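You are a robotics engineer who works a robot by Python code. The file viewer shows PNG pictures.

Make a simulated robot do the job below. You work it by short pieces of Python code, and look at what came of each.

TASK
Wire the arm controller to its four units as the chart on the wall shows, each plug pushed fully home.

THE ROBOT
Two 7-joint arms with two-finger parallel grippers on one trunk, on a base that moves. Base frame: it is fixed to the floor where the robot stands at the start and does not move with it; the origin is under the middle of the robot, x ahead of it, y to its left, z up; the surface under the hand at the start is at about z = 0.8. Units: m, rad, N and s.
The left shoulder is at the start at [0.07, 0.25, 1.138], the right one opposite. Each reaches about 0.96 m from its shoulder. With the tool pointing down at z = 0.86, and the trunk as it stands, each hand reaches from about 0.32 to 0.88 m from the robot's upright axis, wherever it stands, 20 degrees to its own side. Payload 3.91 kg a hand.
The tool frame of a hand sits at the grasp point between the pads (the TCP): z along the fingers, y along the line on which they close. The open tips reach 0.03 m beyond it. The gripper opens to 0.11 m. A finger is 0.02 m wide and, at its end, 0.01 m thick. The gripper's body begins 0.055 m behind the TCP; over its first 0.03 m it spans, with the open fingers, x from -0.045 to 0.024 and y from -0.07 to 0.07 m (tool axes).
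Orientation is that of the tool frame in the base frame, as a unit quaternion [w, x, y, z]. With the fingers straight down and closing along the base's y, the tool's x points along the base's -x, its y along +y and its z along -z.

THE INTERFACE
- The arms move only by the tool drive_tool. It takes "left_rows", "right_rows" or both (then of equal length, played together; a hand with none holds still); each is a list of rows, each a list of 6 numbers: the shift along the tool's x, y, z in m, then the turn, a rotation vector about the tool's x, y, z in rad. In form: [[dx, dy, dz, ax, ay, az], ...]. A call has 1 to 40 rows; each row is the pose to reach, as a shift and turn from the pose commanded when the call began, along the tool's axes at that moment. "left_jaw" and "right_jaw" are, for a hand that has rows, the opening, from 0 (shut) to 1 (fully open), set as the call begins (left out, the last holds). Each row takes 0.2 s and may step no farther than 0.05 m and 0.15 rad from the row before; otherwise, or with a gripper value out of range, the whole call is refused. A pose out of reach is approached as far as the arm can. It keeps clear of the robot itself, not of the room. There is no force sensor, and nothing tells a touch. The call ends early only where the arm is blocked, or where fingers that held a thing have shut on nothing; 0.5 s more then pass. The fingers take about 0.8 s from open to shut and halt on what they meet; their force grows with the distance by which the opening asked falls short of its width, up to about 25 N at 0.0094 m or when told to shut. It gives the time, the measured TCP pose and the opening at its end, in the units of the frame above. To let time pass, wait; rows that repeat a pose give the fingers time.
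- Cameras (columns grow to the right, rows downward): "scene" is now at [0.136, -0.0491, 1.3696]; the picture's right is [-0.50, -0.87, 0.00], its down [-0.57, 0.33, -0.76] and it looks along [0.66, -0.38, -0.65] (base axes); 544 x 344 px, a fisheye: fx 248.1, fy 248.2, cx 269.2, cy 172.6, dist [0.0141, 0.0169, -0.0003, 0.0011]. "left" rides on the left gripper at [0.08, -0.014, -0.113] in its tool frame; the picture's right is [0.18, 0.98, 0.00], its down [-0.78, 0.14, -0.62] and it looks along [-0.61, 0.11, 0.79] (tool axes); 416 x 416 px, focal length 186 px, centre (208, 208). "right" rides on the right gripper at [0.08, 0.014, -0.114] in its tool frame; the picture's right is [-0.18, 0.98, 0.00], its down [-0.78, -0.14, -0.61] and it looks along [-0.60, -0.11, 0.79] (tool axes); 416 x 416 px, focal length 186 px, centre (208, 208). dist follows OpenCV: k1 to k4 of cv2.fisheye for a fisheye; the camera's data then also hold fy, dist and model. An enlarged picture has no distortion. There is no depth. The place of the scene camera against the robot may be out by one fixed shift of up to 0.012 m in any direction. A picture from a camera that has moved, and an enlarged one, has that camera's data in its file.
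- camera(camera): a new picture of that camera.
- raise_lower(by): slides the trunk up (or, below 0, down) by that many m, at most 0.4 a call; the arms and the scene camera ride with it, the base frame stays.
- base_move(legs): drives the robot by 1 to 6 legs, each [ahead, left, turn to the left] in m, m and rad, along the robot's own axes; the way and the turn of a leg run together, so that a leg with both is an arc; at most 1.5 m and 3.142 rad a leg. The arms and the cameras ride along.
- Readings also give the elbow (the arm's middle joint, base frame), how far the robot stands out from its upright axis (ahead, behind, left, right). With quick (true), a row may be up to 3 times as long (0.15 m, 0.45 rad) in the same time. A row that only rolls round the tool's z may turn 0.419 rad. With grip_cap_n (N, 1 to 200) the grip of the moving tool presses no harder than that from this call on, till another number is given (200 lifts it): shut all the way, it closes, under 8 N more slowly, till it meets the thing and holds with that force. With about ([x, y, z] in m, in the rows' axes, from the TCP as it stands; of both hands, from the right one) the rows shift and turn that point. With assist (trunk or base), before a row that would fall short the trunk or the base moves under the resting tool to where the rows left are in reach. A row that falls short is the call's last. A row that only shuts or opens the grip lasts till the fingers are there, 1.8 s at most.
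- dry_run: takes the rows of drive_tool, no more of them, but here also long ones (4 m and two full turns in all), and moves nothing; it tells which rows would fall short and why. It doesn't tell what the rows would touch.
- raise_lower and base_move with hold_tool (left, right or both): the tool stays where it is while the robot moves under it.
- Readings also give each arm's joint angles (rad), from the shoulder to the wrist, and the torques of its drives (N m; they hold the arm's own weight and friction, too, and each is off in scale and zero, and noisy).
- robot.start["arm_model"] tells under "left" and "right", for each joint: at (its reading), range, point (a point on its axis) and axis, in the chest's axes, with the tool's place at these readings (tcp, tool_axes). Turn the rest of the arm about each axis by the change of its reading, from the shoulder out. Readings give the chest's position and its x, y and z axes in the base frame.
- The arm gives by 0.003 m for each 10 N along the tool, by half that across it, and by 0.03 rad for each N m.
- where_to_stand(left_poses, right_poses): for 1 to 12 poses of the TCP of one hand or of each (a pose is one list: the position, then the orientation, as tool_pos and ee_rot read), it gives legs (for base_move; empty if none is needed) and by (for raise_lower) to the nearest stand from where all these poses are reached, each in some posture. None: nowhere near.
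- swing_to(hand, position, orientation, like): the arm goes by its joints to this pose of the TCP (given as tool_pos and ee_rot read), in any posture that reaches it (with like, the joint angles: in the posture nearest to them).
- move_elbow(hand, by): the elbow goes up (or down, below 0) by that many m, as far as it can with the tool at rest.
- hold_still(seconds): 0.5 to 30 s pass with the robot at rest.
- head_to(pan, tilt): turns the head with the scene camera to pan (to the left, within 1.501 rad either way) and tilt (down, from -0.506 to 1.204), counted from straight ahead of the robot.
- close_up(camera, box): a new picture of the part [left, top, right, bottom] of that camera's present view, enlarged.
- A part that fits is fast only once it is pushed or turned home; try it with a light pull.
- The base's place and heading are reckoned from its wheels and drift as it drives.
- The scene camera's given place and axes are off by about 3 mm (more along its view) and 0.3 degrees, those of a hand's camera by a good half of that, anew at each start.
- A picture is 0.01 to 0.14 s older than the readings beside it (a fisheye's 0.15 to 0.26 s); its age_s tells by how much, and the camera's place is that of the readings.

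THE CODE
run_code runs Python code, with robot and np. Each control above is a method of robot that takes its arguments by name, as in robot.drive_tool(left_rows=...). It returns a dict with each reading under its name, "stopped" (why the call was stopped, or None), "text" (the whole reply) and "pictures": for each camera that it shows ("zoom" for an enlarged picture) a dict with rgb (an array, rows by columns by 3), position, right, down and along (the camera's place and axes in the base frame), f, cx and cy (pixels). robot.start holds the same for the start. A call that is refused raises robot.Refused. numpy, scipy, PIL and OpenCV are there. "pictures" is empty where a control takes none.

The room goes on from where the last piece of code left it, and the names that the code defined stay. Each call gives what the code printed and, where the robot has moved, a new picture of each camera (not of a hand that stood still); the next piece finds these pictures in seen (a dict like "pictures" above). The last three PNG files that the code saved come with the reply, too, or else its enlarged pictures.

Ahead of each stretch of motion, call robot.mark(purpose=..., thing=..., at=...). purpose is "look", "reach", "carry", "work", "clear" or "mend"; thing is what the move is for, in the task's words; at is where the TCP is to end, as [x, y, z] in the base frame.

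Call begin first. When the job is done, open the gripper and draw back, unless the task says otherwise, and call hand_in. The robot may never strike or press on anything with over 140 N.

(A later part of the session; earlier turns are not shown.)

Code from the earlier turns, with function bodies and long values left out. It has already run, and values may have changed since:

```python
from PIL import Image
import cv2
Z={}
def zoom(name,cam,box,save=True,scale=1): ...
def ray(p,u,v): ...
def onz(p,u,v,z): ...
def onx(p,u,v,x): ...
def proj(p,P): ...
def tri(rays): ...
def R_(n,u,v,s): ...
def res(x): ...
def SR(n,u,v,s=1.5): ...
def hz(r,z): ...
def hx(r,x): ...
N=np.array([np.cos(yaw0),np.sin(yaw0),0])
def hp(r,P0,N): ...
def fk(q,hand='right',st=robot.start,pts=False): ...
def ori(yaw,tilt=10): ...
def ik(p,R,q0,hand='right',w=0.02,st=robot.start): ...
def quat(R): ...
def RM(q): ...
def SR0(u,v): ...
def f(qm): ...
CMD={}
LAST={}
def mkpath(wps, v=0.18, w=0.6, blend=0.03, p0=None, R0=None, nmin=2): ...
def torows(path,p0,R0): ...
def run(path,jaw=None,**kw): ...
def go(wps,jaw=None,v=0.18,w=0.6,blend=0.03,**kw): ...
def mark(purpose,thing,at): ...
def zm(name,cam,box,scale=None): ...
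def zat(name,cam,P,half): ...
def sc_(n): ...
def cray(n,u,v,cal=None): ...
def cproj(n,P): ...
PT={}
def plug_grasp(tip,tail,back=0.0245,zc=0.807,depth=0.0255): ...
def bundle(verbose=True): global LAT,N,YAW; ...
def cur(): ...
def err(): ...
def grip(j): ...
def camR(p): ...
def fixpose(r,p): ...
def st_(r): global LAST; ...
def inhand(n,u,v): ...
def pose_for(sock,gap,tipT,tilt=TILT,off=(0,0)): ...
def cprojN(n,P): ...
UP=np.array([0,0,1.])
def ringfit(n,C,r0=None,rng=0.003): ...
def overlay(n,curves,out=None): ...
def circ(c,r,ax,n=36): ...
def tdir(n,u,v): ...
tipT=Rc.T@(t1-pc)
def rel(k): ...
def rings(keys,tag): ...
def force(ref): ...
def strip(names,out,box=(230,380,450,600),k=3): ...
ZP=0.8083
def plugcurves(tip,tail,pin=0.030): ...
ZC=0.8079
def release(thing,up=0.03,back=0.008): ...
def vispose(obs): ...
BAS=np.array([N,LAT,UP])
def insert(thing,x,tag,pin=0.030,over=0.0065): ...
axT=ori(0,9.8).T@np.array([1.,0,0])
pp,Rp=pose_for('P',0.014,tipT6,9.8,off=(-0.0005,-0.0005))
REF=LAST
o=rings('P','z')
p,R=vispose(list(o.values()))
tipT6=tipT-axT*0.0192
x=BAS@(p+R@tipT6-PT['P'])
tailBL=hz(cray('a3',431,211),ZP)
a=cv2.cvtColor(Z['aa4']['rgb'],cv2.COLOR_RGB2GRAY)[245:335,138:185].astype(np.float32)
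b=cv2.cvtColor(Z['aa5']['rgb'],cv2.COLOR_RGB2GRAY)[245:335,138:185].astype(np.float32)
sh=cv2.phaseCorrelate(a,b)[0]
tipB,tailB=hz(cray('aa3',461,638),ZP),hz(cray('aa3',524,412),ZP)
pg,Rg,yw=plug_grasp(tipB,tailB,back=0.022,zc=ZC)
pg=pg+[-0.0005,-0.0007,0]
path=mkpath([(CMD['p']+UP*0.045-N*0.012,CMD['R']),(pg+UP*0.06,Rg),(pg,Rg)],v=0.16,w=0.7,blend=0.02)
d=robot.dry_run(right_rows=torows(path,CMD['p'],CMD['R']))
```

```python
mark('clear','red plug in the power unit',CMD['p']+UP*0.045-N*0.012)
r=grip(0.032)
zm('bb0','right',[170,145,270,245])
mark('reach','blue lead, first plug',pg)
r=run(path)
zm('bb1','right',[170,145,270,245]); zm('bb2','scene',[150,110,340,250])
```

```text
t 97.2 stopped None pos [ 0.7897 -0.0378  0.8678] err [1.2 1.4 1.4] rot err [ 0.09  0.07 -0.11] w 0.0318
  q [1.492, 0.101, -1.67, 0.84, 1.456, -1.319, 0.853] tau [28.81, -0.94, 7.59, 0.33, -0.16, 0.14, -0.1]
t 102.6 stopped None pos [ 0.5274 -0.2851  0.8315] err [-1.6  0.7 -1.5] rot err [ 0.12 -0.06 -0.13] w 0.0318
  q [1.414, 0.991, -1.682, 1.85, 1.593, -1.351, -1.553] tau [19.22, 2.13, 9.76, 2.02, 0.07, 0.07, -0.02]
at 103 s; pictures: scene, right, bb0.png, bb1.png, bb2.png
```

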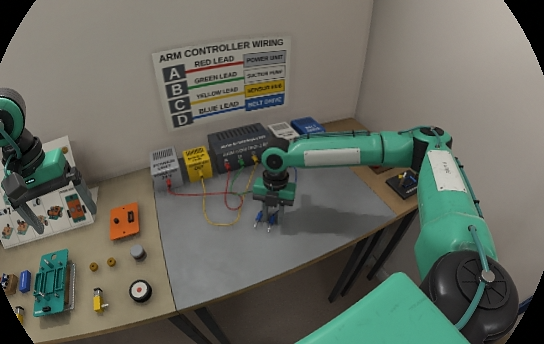

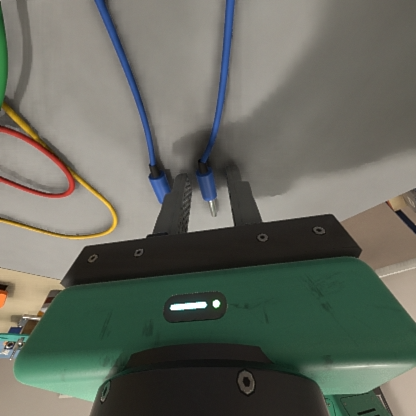

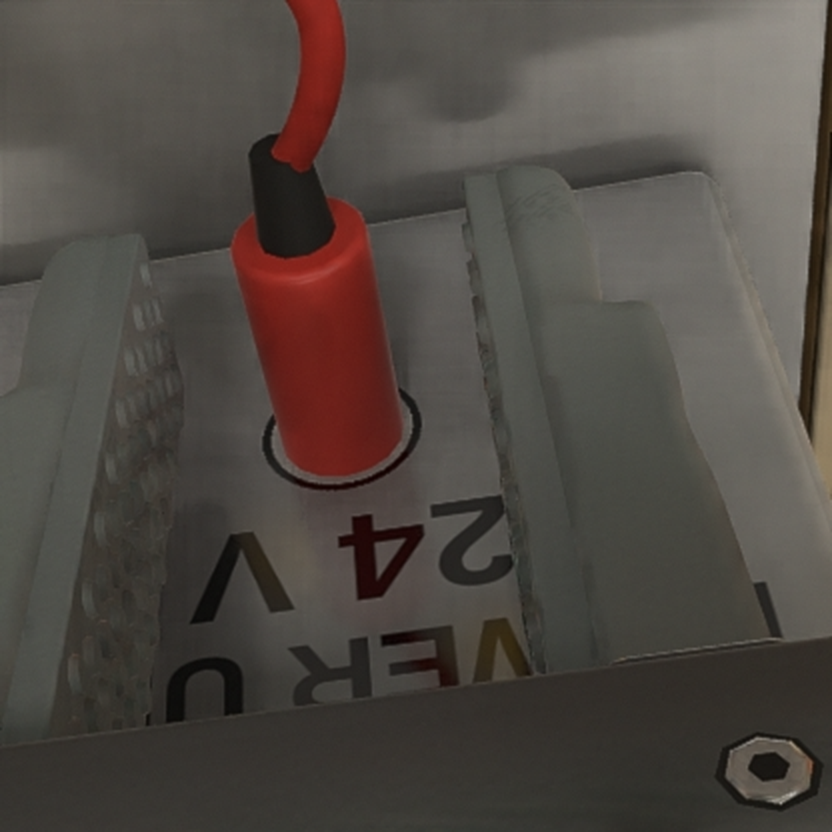

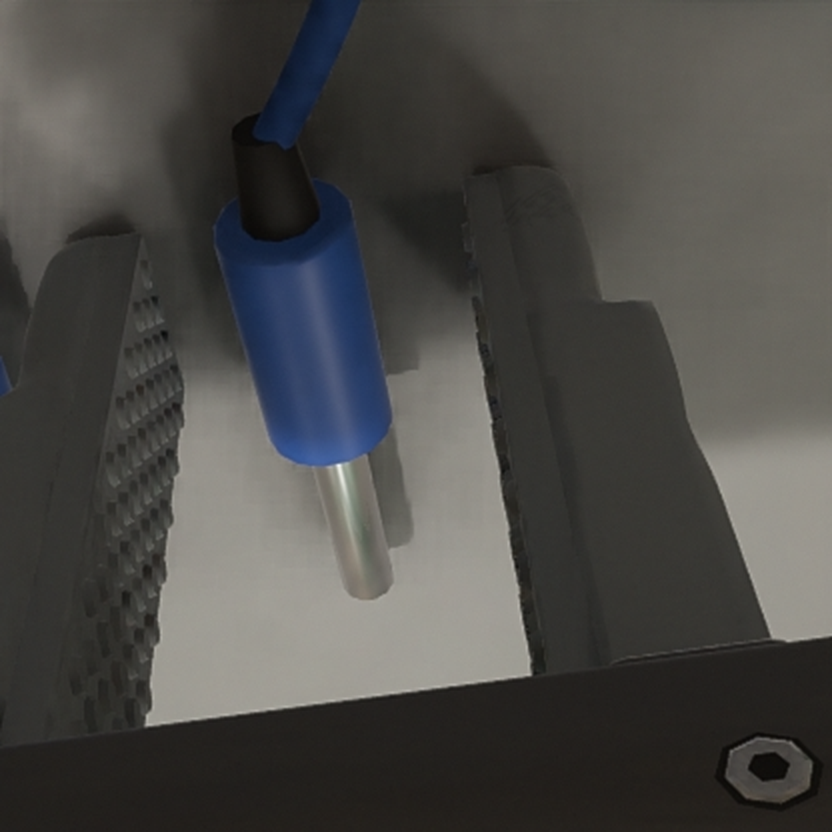

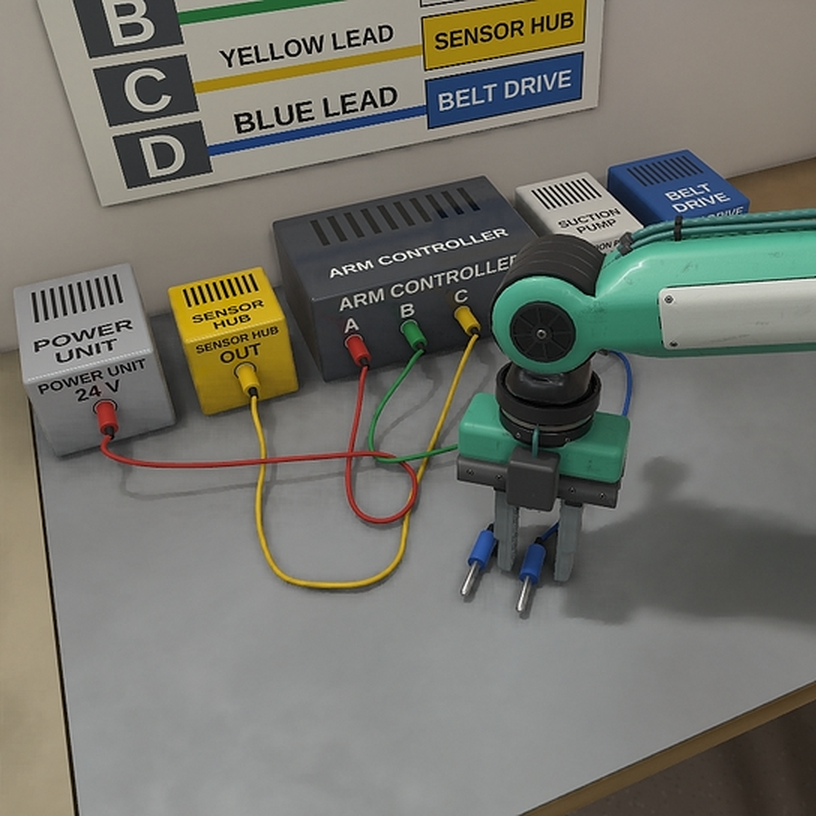

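```python
tipT7=tipT+ori(0,9.8).T@np.array([0.0002,0,0.0008])
pp,Rp=pose_for('E',0.012,tipT7,9.8,off=(0,-0.0007))
path=mkpath([(CMD['p']+[0.002,-0.008,0.05],CMD['R']),(pp-N*0.03+[0,0.005,0.015],Rp),(pp,Rp)],v=0.13,w=0.7,blend=0.018)
d=robot.dry_run(right_rows=torows(path+[(pp+N*0.025,Rp),(pp+N*0.05,Rp)],CMD['p'],CMD['R'])); print(d['text'])
if d['text'].startswith('every row'):
    r=grip(0)
    mark('carry','blue lead to the belt drive',pp)
    r=run(path); REF=LAST
    o=rings('ED','cc'); 
    for ks in ['E','ED']:
        p,R=vispose([o[k] for k in ks]); x=BAS@(p+R@tipT7-PT['E']); print('vis',(x*1000).round(1))
    zm('cc1','right',[170,145,270,245]); zm('cc2','scene',[200,110,350,240]); strip(['d1','bb1','cc1'],'st',box=(200,80,450,700),k=1.5)
```

```text
every row is in reach
t 103.1 stopped None pos [ 0.5282 -0.2843  0.8324] err [-0.8  1.5 -0.6] rot err [ 0.17 -0.01 -0.12] w 0.0128
  q [1.414, 0.99, -1.682, 1.847, 1.595, -1.351, -1.555] tau [17.72, 2.36, 9.68, 2.37, 0.03, 0.15, -0.08]
t 108.9 stopped None pos [ 0.7022 -0.6117  0.8657] err [1.2 1.4 0.5] rot err [-0.09  0.23  0.19] w 0.0126
  q [1.459, 1.004, -1.625, 0.97, 1.593, -1.243, 0.051] tau [22.3, 2.59, 8.35, 0.34, -0.1, 0.2, -0.08]
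  ring E [1.44 0.62] 39.6
  ring D [7.86 4.45] 0.4
vis [-11.3   0.3  -0.7]
vis [-6.  -0.5 -6.7]
at 109 s; pictures: scene, right, cc1.png, cc2.png, st.png
```

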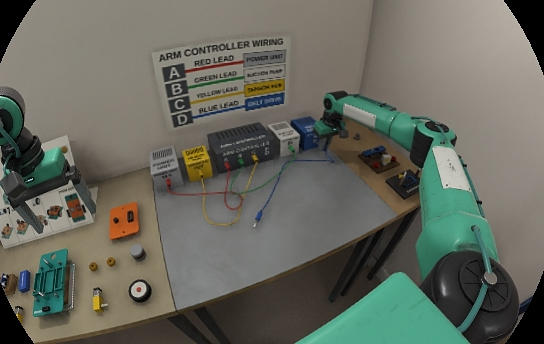

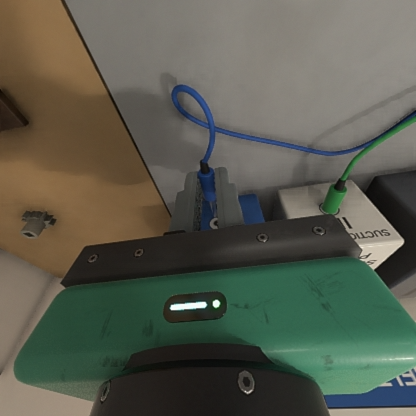

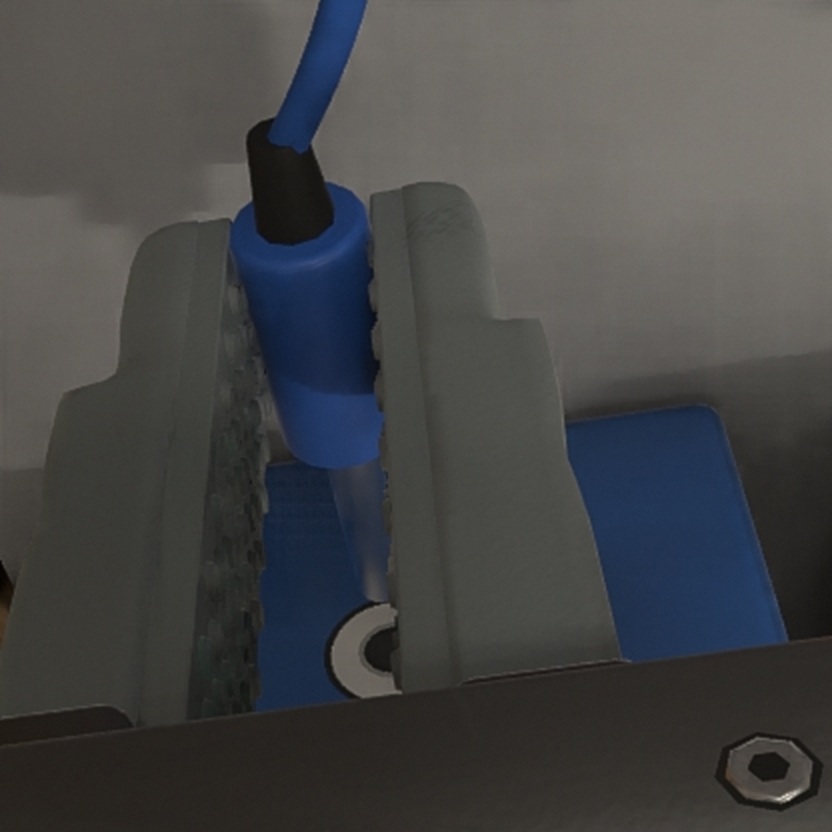

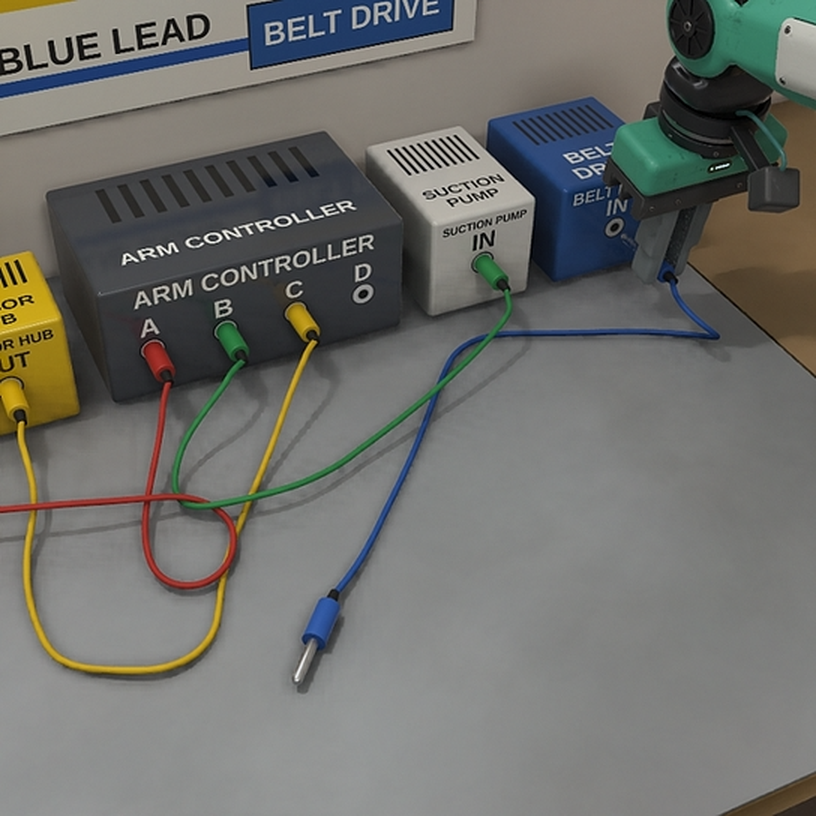

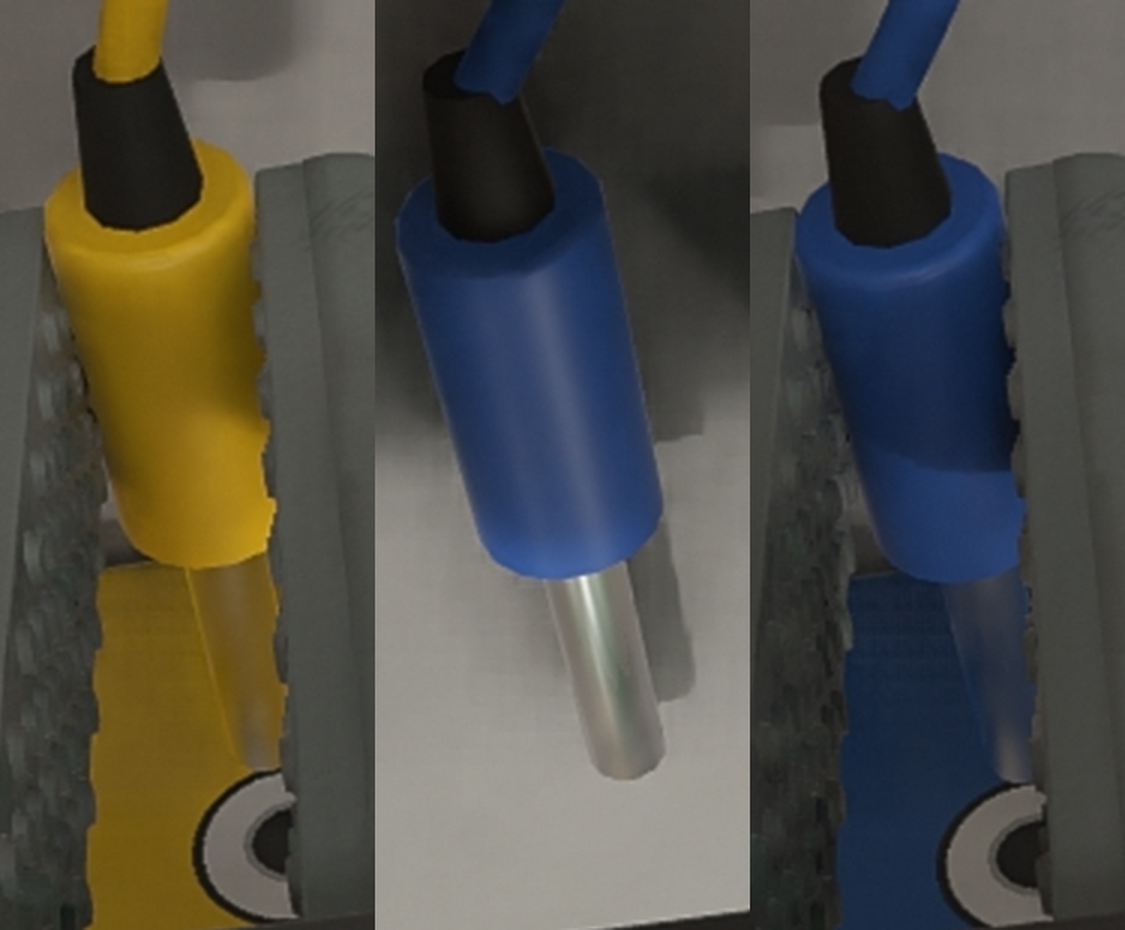

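```python
tipT7=tipT+ori(0,9.8).T@np.array([0.0007,0.0002,0.0008])
p,R=vispose([o['E']]); x=BAS@(p+R@tipT7-PT['E']); print(x)
insert('the blue plug in the belt drive',x,'dd',over=0.0072)
zat('dd3','scene',np.array([0.55,-0.25,ZP]),30)
overlay('dd3',plugcurves(PT['blueL_tip'],tailBL))
zm('dd4','right',[170,145,270,245]);strip(['h1','dd1','dd4'],'st',box=(250,400,410,520),k=2.5)
```

```text
[-0.0108  0.0005 -0.0007]
t 110.2 stopped None pos [ 0.7179 -0.6139  0.8657] err [ 0.2  1.2 -0.2] rot err [-0.11  0.26  0.24] w 0.0124
  q [1.475, 0.949, -1.651, 0.878, 1.625, -1.241, 0.007] tau [23.53, 2.19, 8.13, 0.41, -0.21, 0.42, -0.04]
  push N (wrist) 1.0 (elbow) -122.4
t 112.1 stopped None pos [ 0.7449 -0.6162  0.8669] err [-3.9  1.5  1. ] rot err [0.09 0.99 0.16] w 0.0124
  q [1.459, 0.824, -1.623, 0.651, 1.646, -1.274, -0.098] tau [28.98, -1.51, 9.05, -0.54, -0.33, 3.7, -0.11]
  push N (wrist) 16.2 (elbow) -22.3
t 113.2 stopped None pos [ 0.7426 -0.617   0.866 ] err [2.  0.1 0.1] rot err [-0.13  0.14 -0.01] w 0.0124
  q [1.461, 0.857, -1.621, 0.71, 1.635, -1.257, -0.066] tau [25.23, 1.66, 6.69, 1.07, 0.21, -0.1, -0.11]
  push N (wrist) -1.3 (elbow) 23.5
at 113 s; pictures: scene, right, dd3.png, dd4.png, st.png
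```

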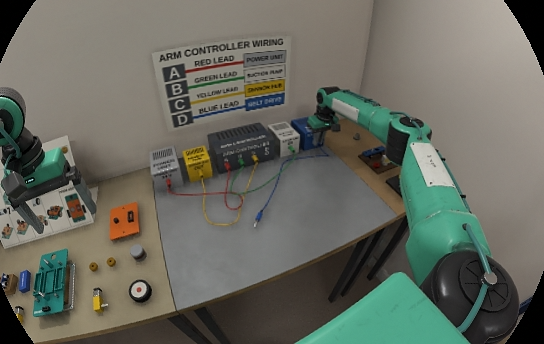

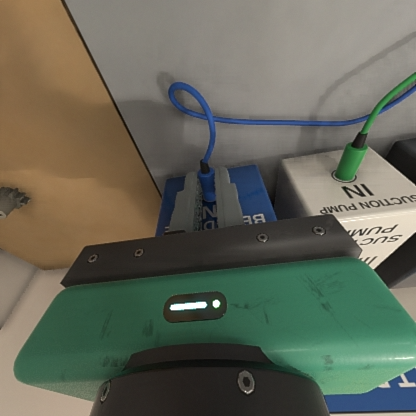

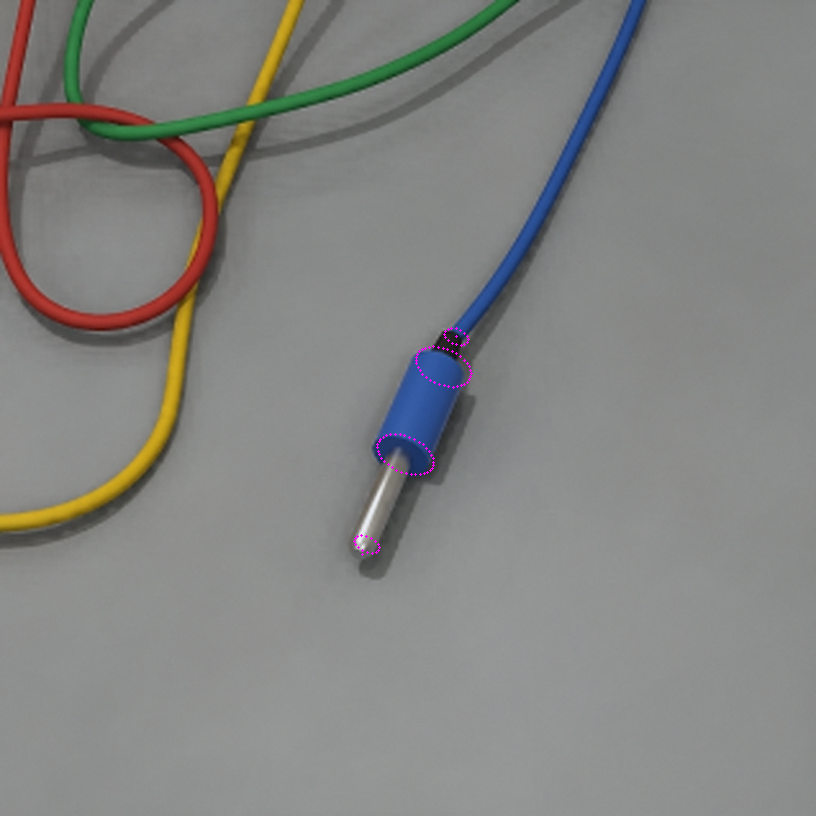

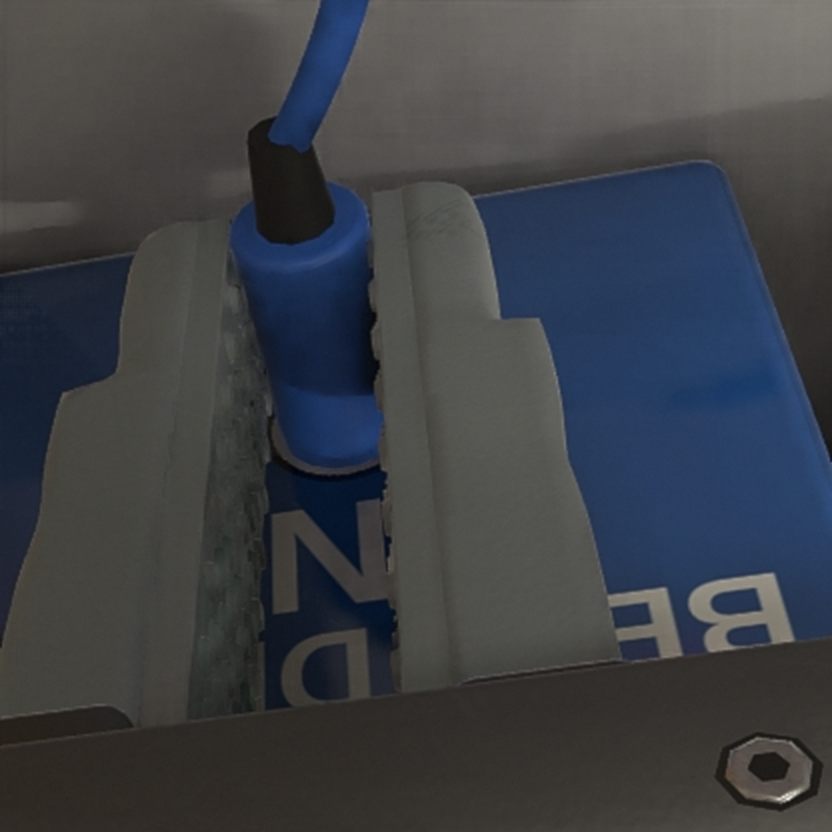

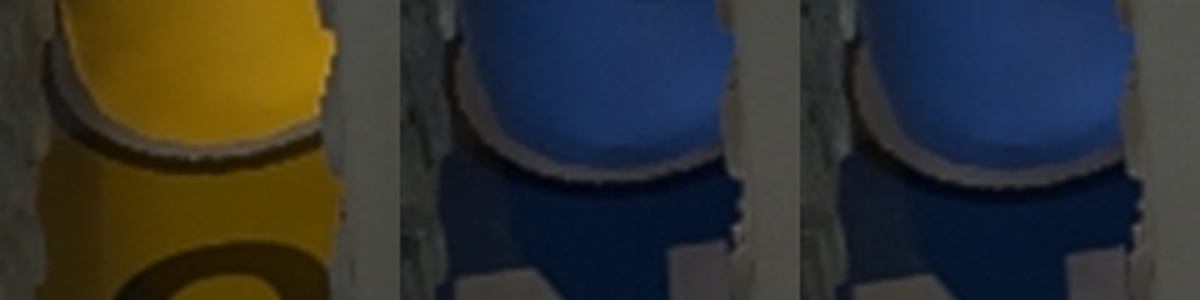

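```python
tipB,tailB=hz(cray('dd3',361,552),ZP),hz(cray('dd3',453,335),ZP)
pg,Rg,yw=plug_grasp(tipB,tailB,back=0.022,zc=ZC+0.0003); print(tipB,tailB,np.linalg.norm(tipB-tailB),pg,yw)
mark('clear','blue plug in the belt drive',CMD['p']+UP*0.045-N*0.012)
r=grip(0.032)
zm('ee0','right',[170,145,270,245])
mark('reach','blue lead, second plug',pg)
r=go([(CMD['p']+UP*0.045-N*0.012,CMD['R']),(pg+UP*0.06,Rg),(pg,Rg)],v=0.16,w=0.7,blend=0.02)
zm('ee1','right',[170,145,270,245])
```

```text
[ 0.5251 -0.2228  0.8083] [ 0.5718 -0.2718  0.8083] 0.0676891362925689 [ 0.5597 -0.2591  0.8333] 133.6413265129872
t 114.0 stopped None pos [ 0.7421 -0.6168  0.8673] err [1.5 0.3 1.4] rot err [-0.08  0.18  0.01] w 0.0317
  q [1.461, 0.857, -1.621, 0.712, 1.635, -1.26, -0.066] tau [23.64, 1.92, 6.83, 0.14, -0.08, 0.17, -0.05]
t 119.7 stopped None pos [ 0.5608 -0.2585  0.835 ] err [1.1 0.6 1.7] rot err [0.24 0.03 0.02] w 0.0317
  q [1.419, 0.897, -1.66, 1.756, 1.613, -1.363, -1.494] tau [19.87, 1.74, 10.07, 1.58, 0.13, 0.1, -0.14]
at 120 s; pictures: scene, right, ee0.png, ee1.png
```

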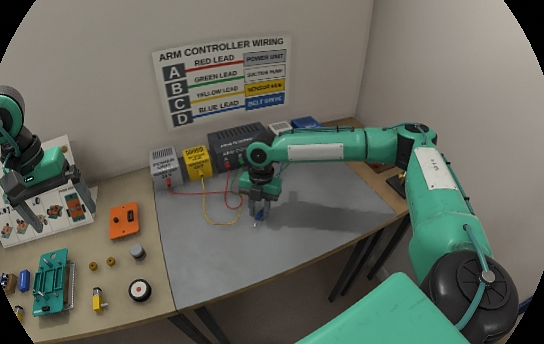

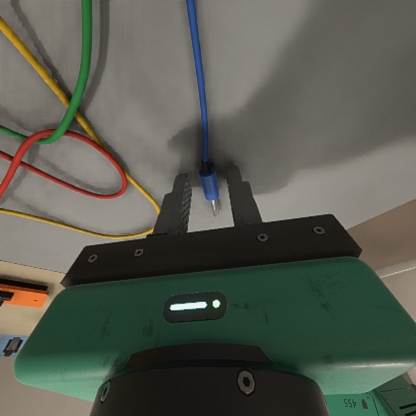

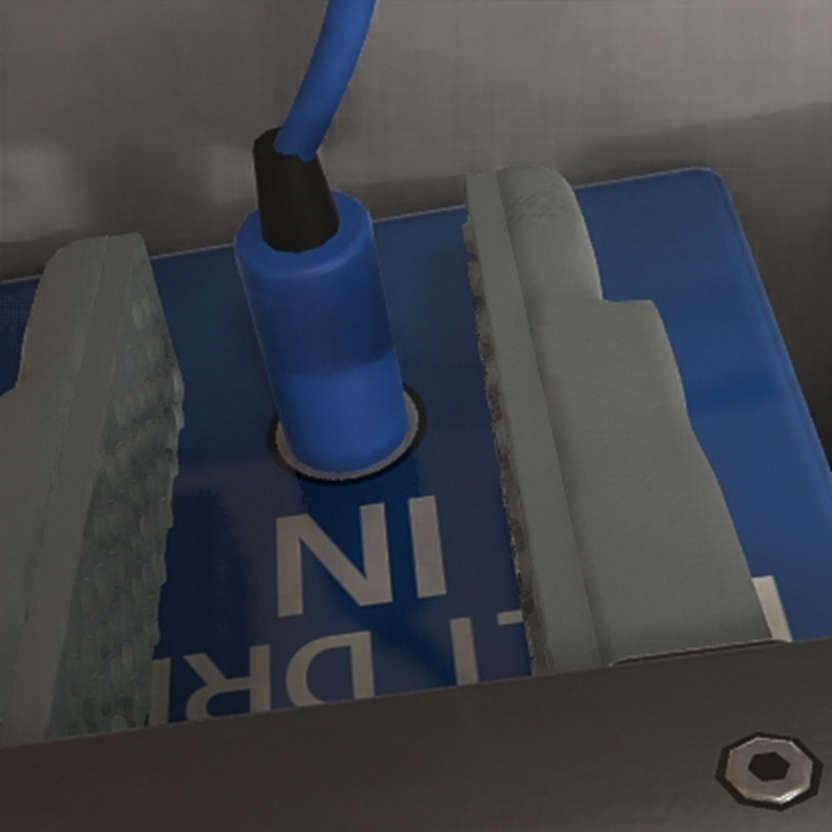

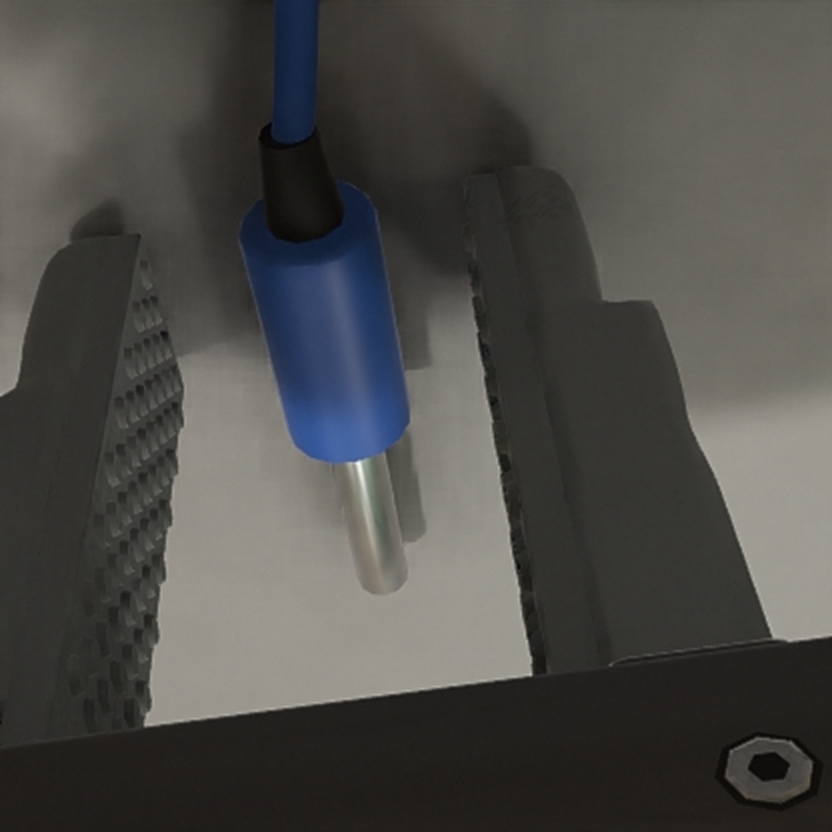

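```python
tipT8=tipT+ori(0,9.8).T@np.array([0.0008,0,-0.0004])
pp,Rp=pose_for('D',0.010,tipT8,9.8,off=(-0.0005,-0.0004))
r=grip(0)
mark('carry','blue lead to socket D',pp)
r=go([(CMD['p']+[0.002,-0.008,0.055],CMD['R']),(pp-N*0.022+[0,0.003,0.022],Rp),(pp,Rp)],v=0.13,w=0.7,blend=0.015); REF=LAST
o=rings('D','ff'); p,R=vispose([o['D']]); x=BAS@(p+R@tipT8-PT['D']); print('vis',(x*1000).round(1))
zm('ff1','right',[170,145,270,245]); zm('ff2','scene',[200,110,350,240]); strip(['d1','ee1','ff1'],'st',box=(200,80,450,700),k=1.5)
```

```text
t 120.3 stopped None pos [ 0.5609 -0.2584  0.8349] err [1.2 0.7 1.6] rot err [0.27 0.09 0.01] w 0.0127
  q [1.419, 0.895, -1.66, 1.754, 1.614, -1.363, -1.494] tau [20.35, 1.3, 9.66, 1.89, 0.12, 0.1, -0.06]
t 125.2 stopped None pos [ 0.7198 -0.4033  0.8677] err [-0.6 -0.8  0.9] rot err [-0.35  0.13  0.07] w 0.0127
  q [1.503, 0.859, -1.672, 1.304, 1.471, -1.265, 0.553] tau [23.98, 1.23, 9.54, 0.78, -0.22, 0.34, -0.05]
  ring D [-0.73 -1.22] 37.3
vis [-10.   -0.8   1.2]
at 125 s; pictures: scene, right, ff1.png, ff2.png, st.png
```

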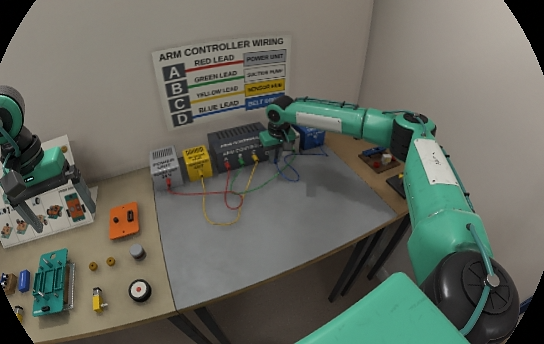

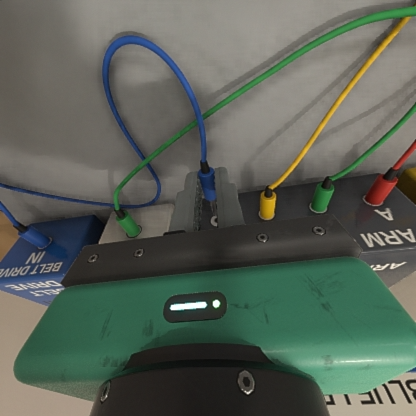

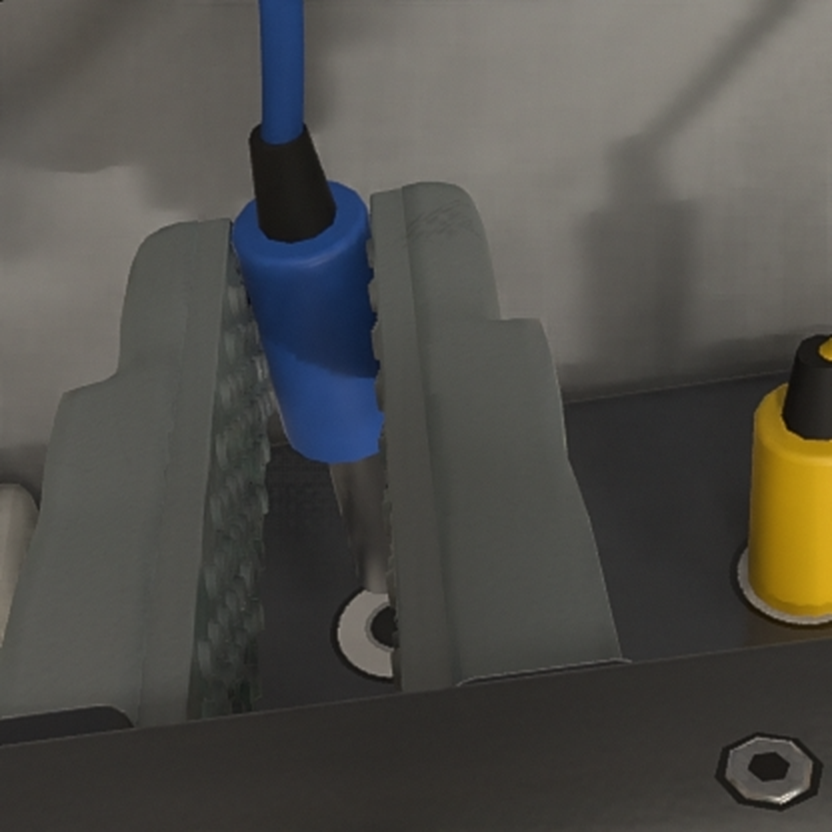

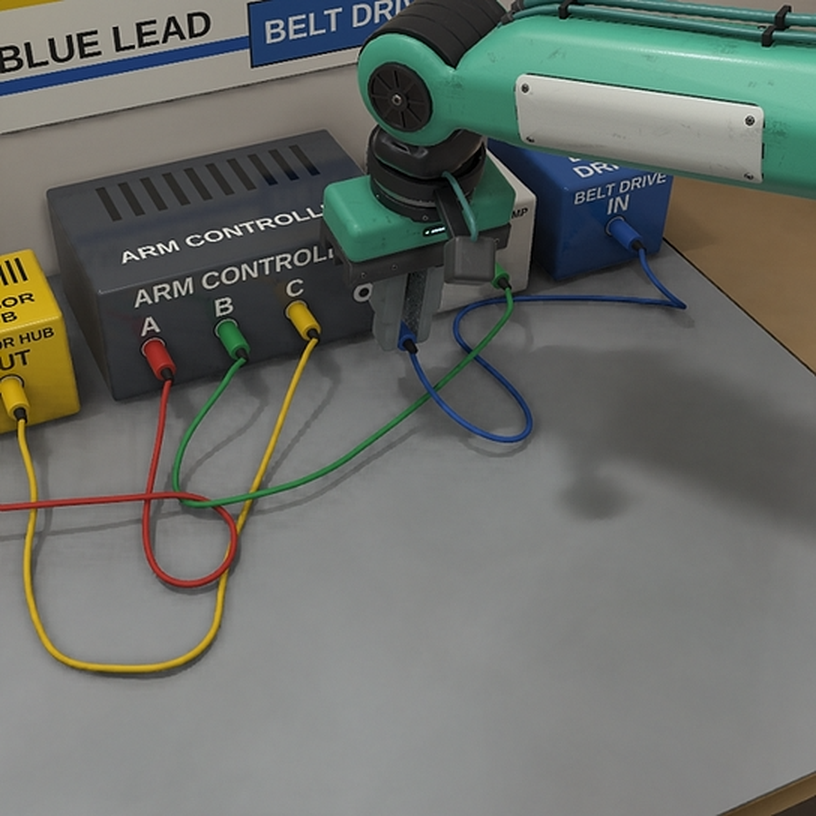

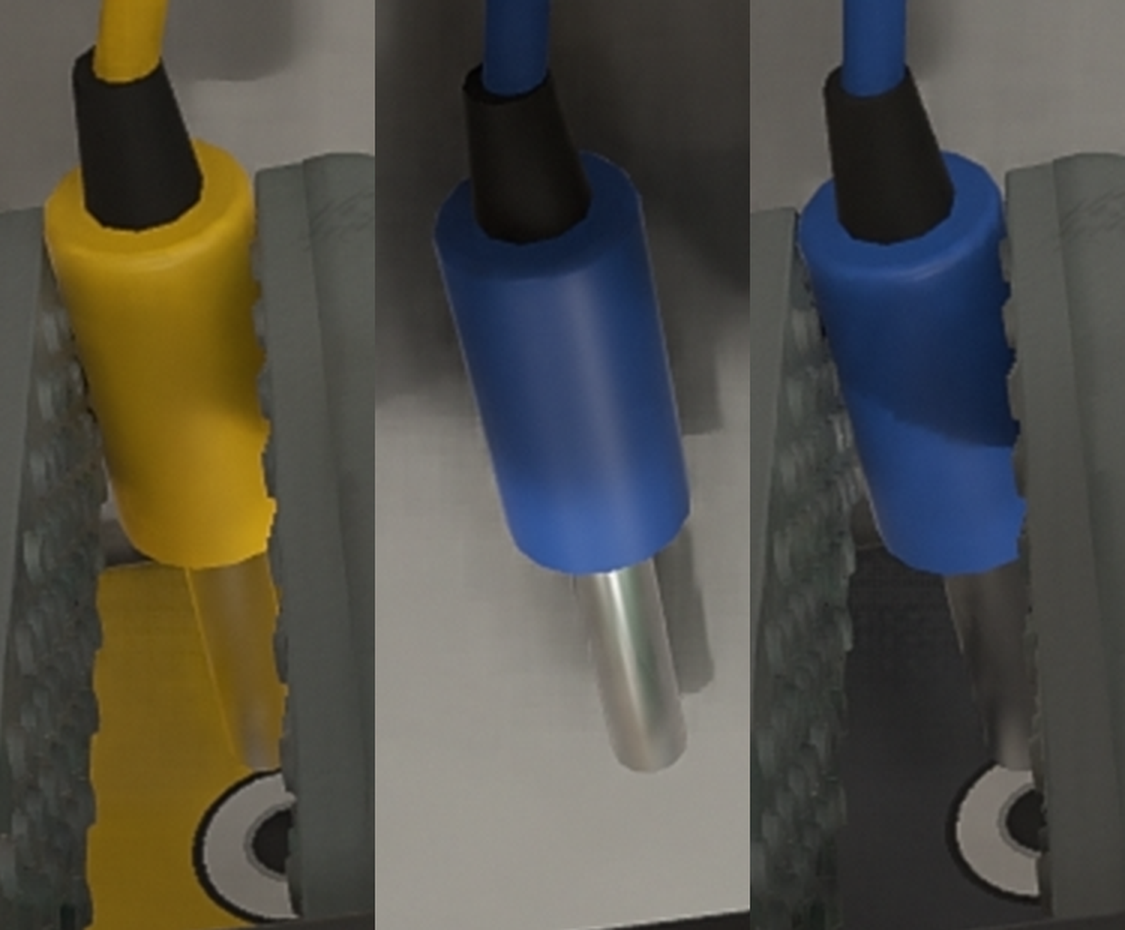

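```python
tipT8=tipT+ori(0,9.8).T@np.array([0.0014,0.0002,-0.0011])
x=BAS@(p+R@tipT8-PT['D']); print(x)
insert('the blue plug in socket D',x,'gg',over=0.0072)
zm('gg4','right',[170,145,270,245]);strip(['h1','gg1','gg4'],'st',box=(250,400,410,520),k=2.5)
```

```text
[-0.0094 -0.0006  0.0005]
t 126.5 stopped None pos [ 0.7356 -0.4029  0.8668] err [-0.2  0.3  0.5] rot err [ 0.2  -0.04  0.03] w 0.0127
  q [1.494, 0.822, -1.658, 1.232, 1.484, -1.264, 0.517] tau [23.46, 0.94, 9.07, 1.25, -0.1, 0.37, -0.06]
  push N (wrist) -0.1 (elbow) -2.7
t 128.4 stopped None pos [ 0.76   -0.4052  0.8686] err [-6.9  0.7  2.3] rot err [0.2  1.03 0.12] w 0.0129
  q [1.484, 0.74, -1.639, 1.075, 1.511, -1.288, 0.431] tau [30.42, -1.21, 12.68, -2.51, -1.95, 4.47, -0.05]
  push N (wrist) 21.1 (elbow) 22.3
t 129.5 stopped None pos [ 0.7616 -0.405   0.8672] err [2.8 0.2 0.9] rot err [0.05 0.   0.05] w 0.0129
  q [1.484, 0.761, -1.637, 1.114, 1.494, -1.274, 0.457] tau [25.25, -0.46, 8.88, 1.37, 0.32, 0.32, -0.19]
  push N (wrist) -1.2 (elbow) -3.9
at 130 s; pictures: scene, right, gg2.png, gg4.png, st.png
```

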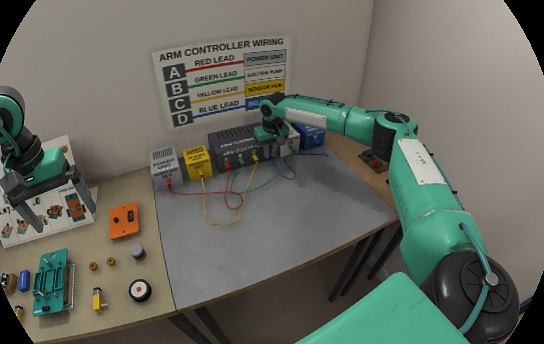

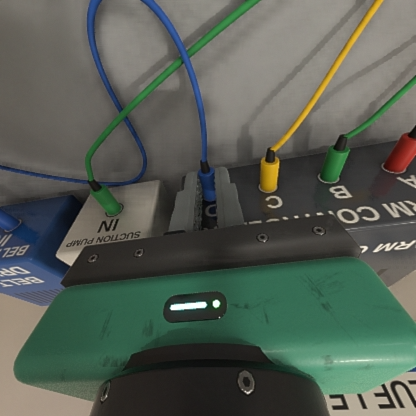

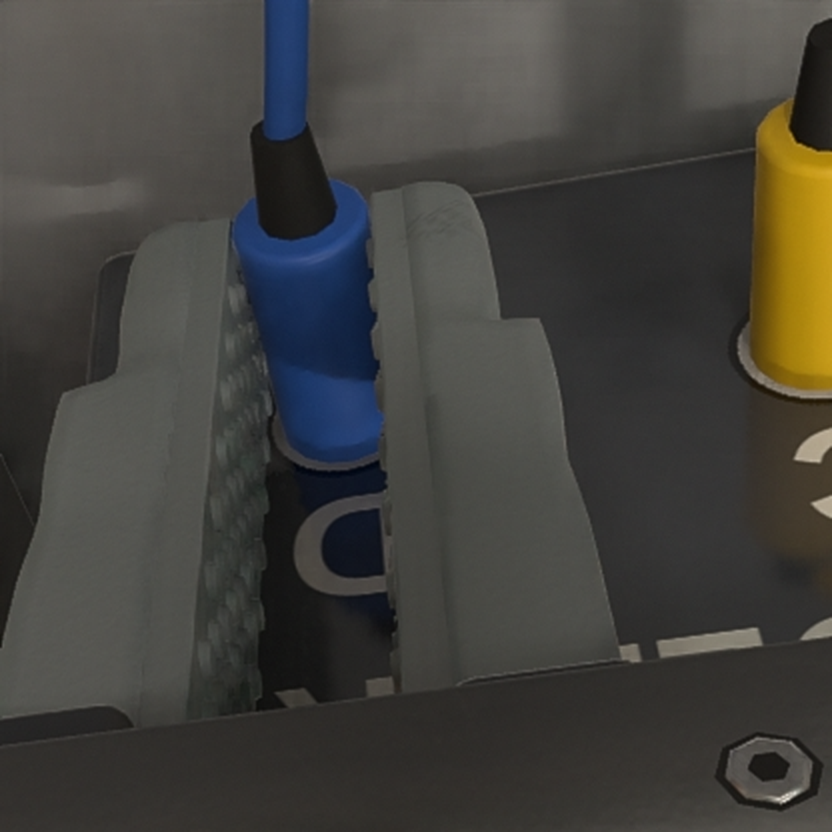

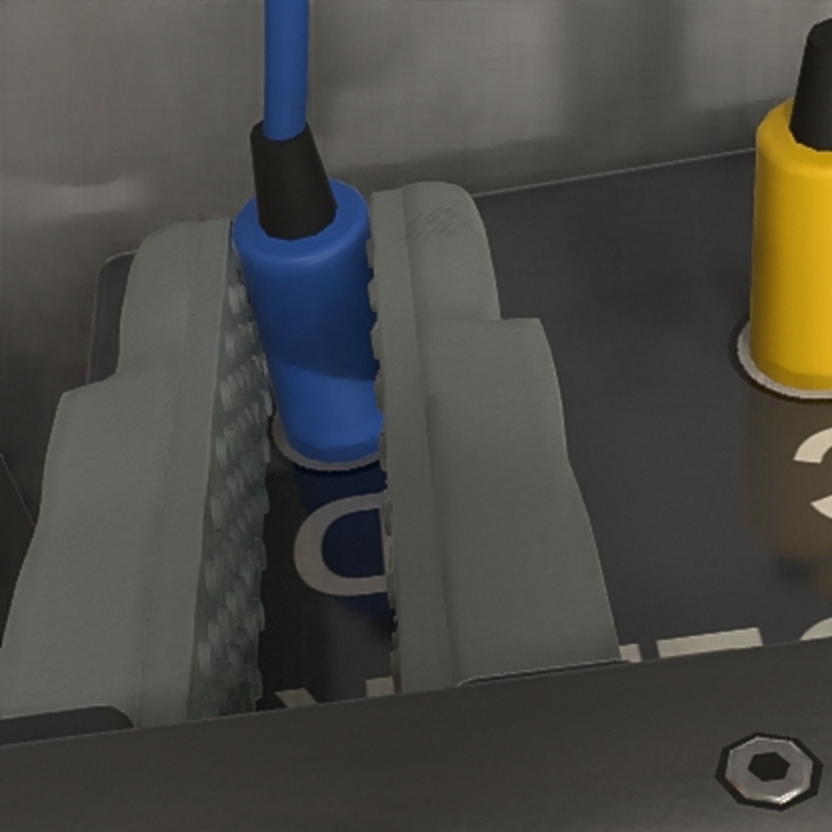

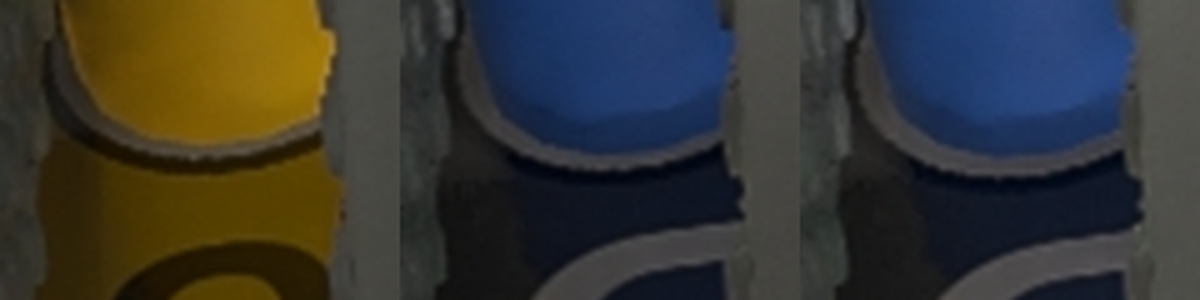

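```python
pend=np.array([0.60,-0.42,1.02])
mark('clear','blue plug in socket D',pend)
r=grip(0.032)
for k in 'ABCDU': zat('hh_'+k,'right',PT[k]-N*0.01,35)
r=go([(CMD['p']+UP*0.045-N*0.012,CMD['R'])],v=0.16)
r=go([(pend,CMD['R'])],jaw=0.11,v=0.18)
for k in 'PSABCDUE': zat('ii_'+k,'scene',PT[k]-N*0.01,30)
W=Image.new('RGB',(1600,800))
for i,k in enumerate('PSABCDUE'):
    u,v=cprojN('ii_'+k,PT[k]-N*0.01)/1.5
    W.paste(Image.fromarray(Z['ii_'+k]['rgb']).crop((int(u-60),int(v-60),int(u+60),int(v+60))).resize((400,400),Image.LANCZOS),((i%4)*400,(i//4)*400))
W2=Image.new('RGB',(416*5,416))
for i,k in enumerate('ABCDU'): W2.paste(Image.fromarray(Z['hh_'+k]['rgb']).rotate(180),(416*i,0))
zm('fin','scene',[140,30,345,235]); W.save('all8.png'); W2.save('near5.png')
```

```text
t 130.1 stopped None pos [ 0.7593 -0.4048  0.8668] err [0.5 0.4 0.5] rot err [-0.02  0.04 -0.  ] w 0.0316
  q [1.484, 0.763, -1.637, 1.119, 1.492, -1.272, 0.461] tau [24.78, 1.79, 9.4, 0.36, -0.13, 0.25, -0.17]
t 131.2 stopped None pos [ 0.7487 -0.4042  0.9125] err [1.9 0.  1.2] rot err [0.01 0.05 0.03] w 0.0316
  q [1.553, 0.803, -1.639, 1.196, 1.51, -1.337, 0.49] tau [25.03, 0.05, 9.45, 0.24, -0.08, 0.1, -0.16]
t 133.3 stopped None pos [ 0.6001 -0.4196  1.0202] err [0.1 0.4 0.2] rot err [0.19 0.11 0.02] w 0.1098
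  q [1.738, 1.152, -1.602, 1.747, 1.553, -1.545, 0.679] tau [17.58, -3.04, 10.41, -0.24, -0.05, 0.14, -0.16]
at 133 s; pictures: scene, right, ii_E.png, fin.png, all8.png
```

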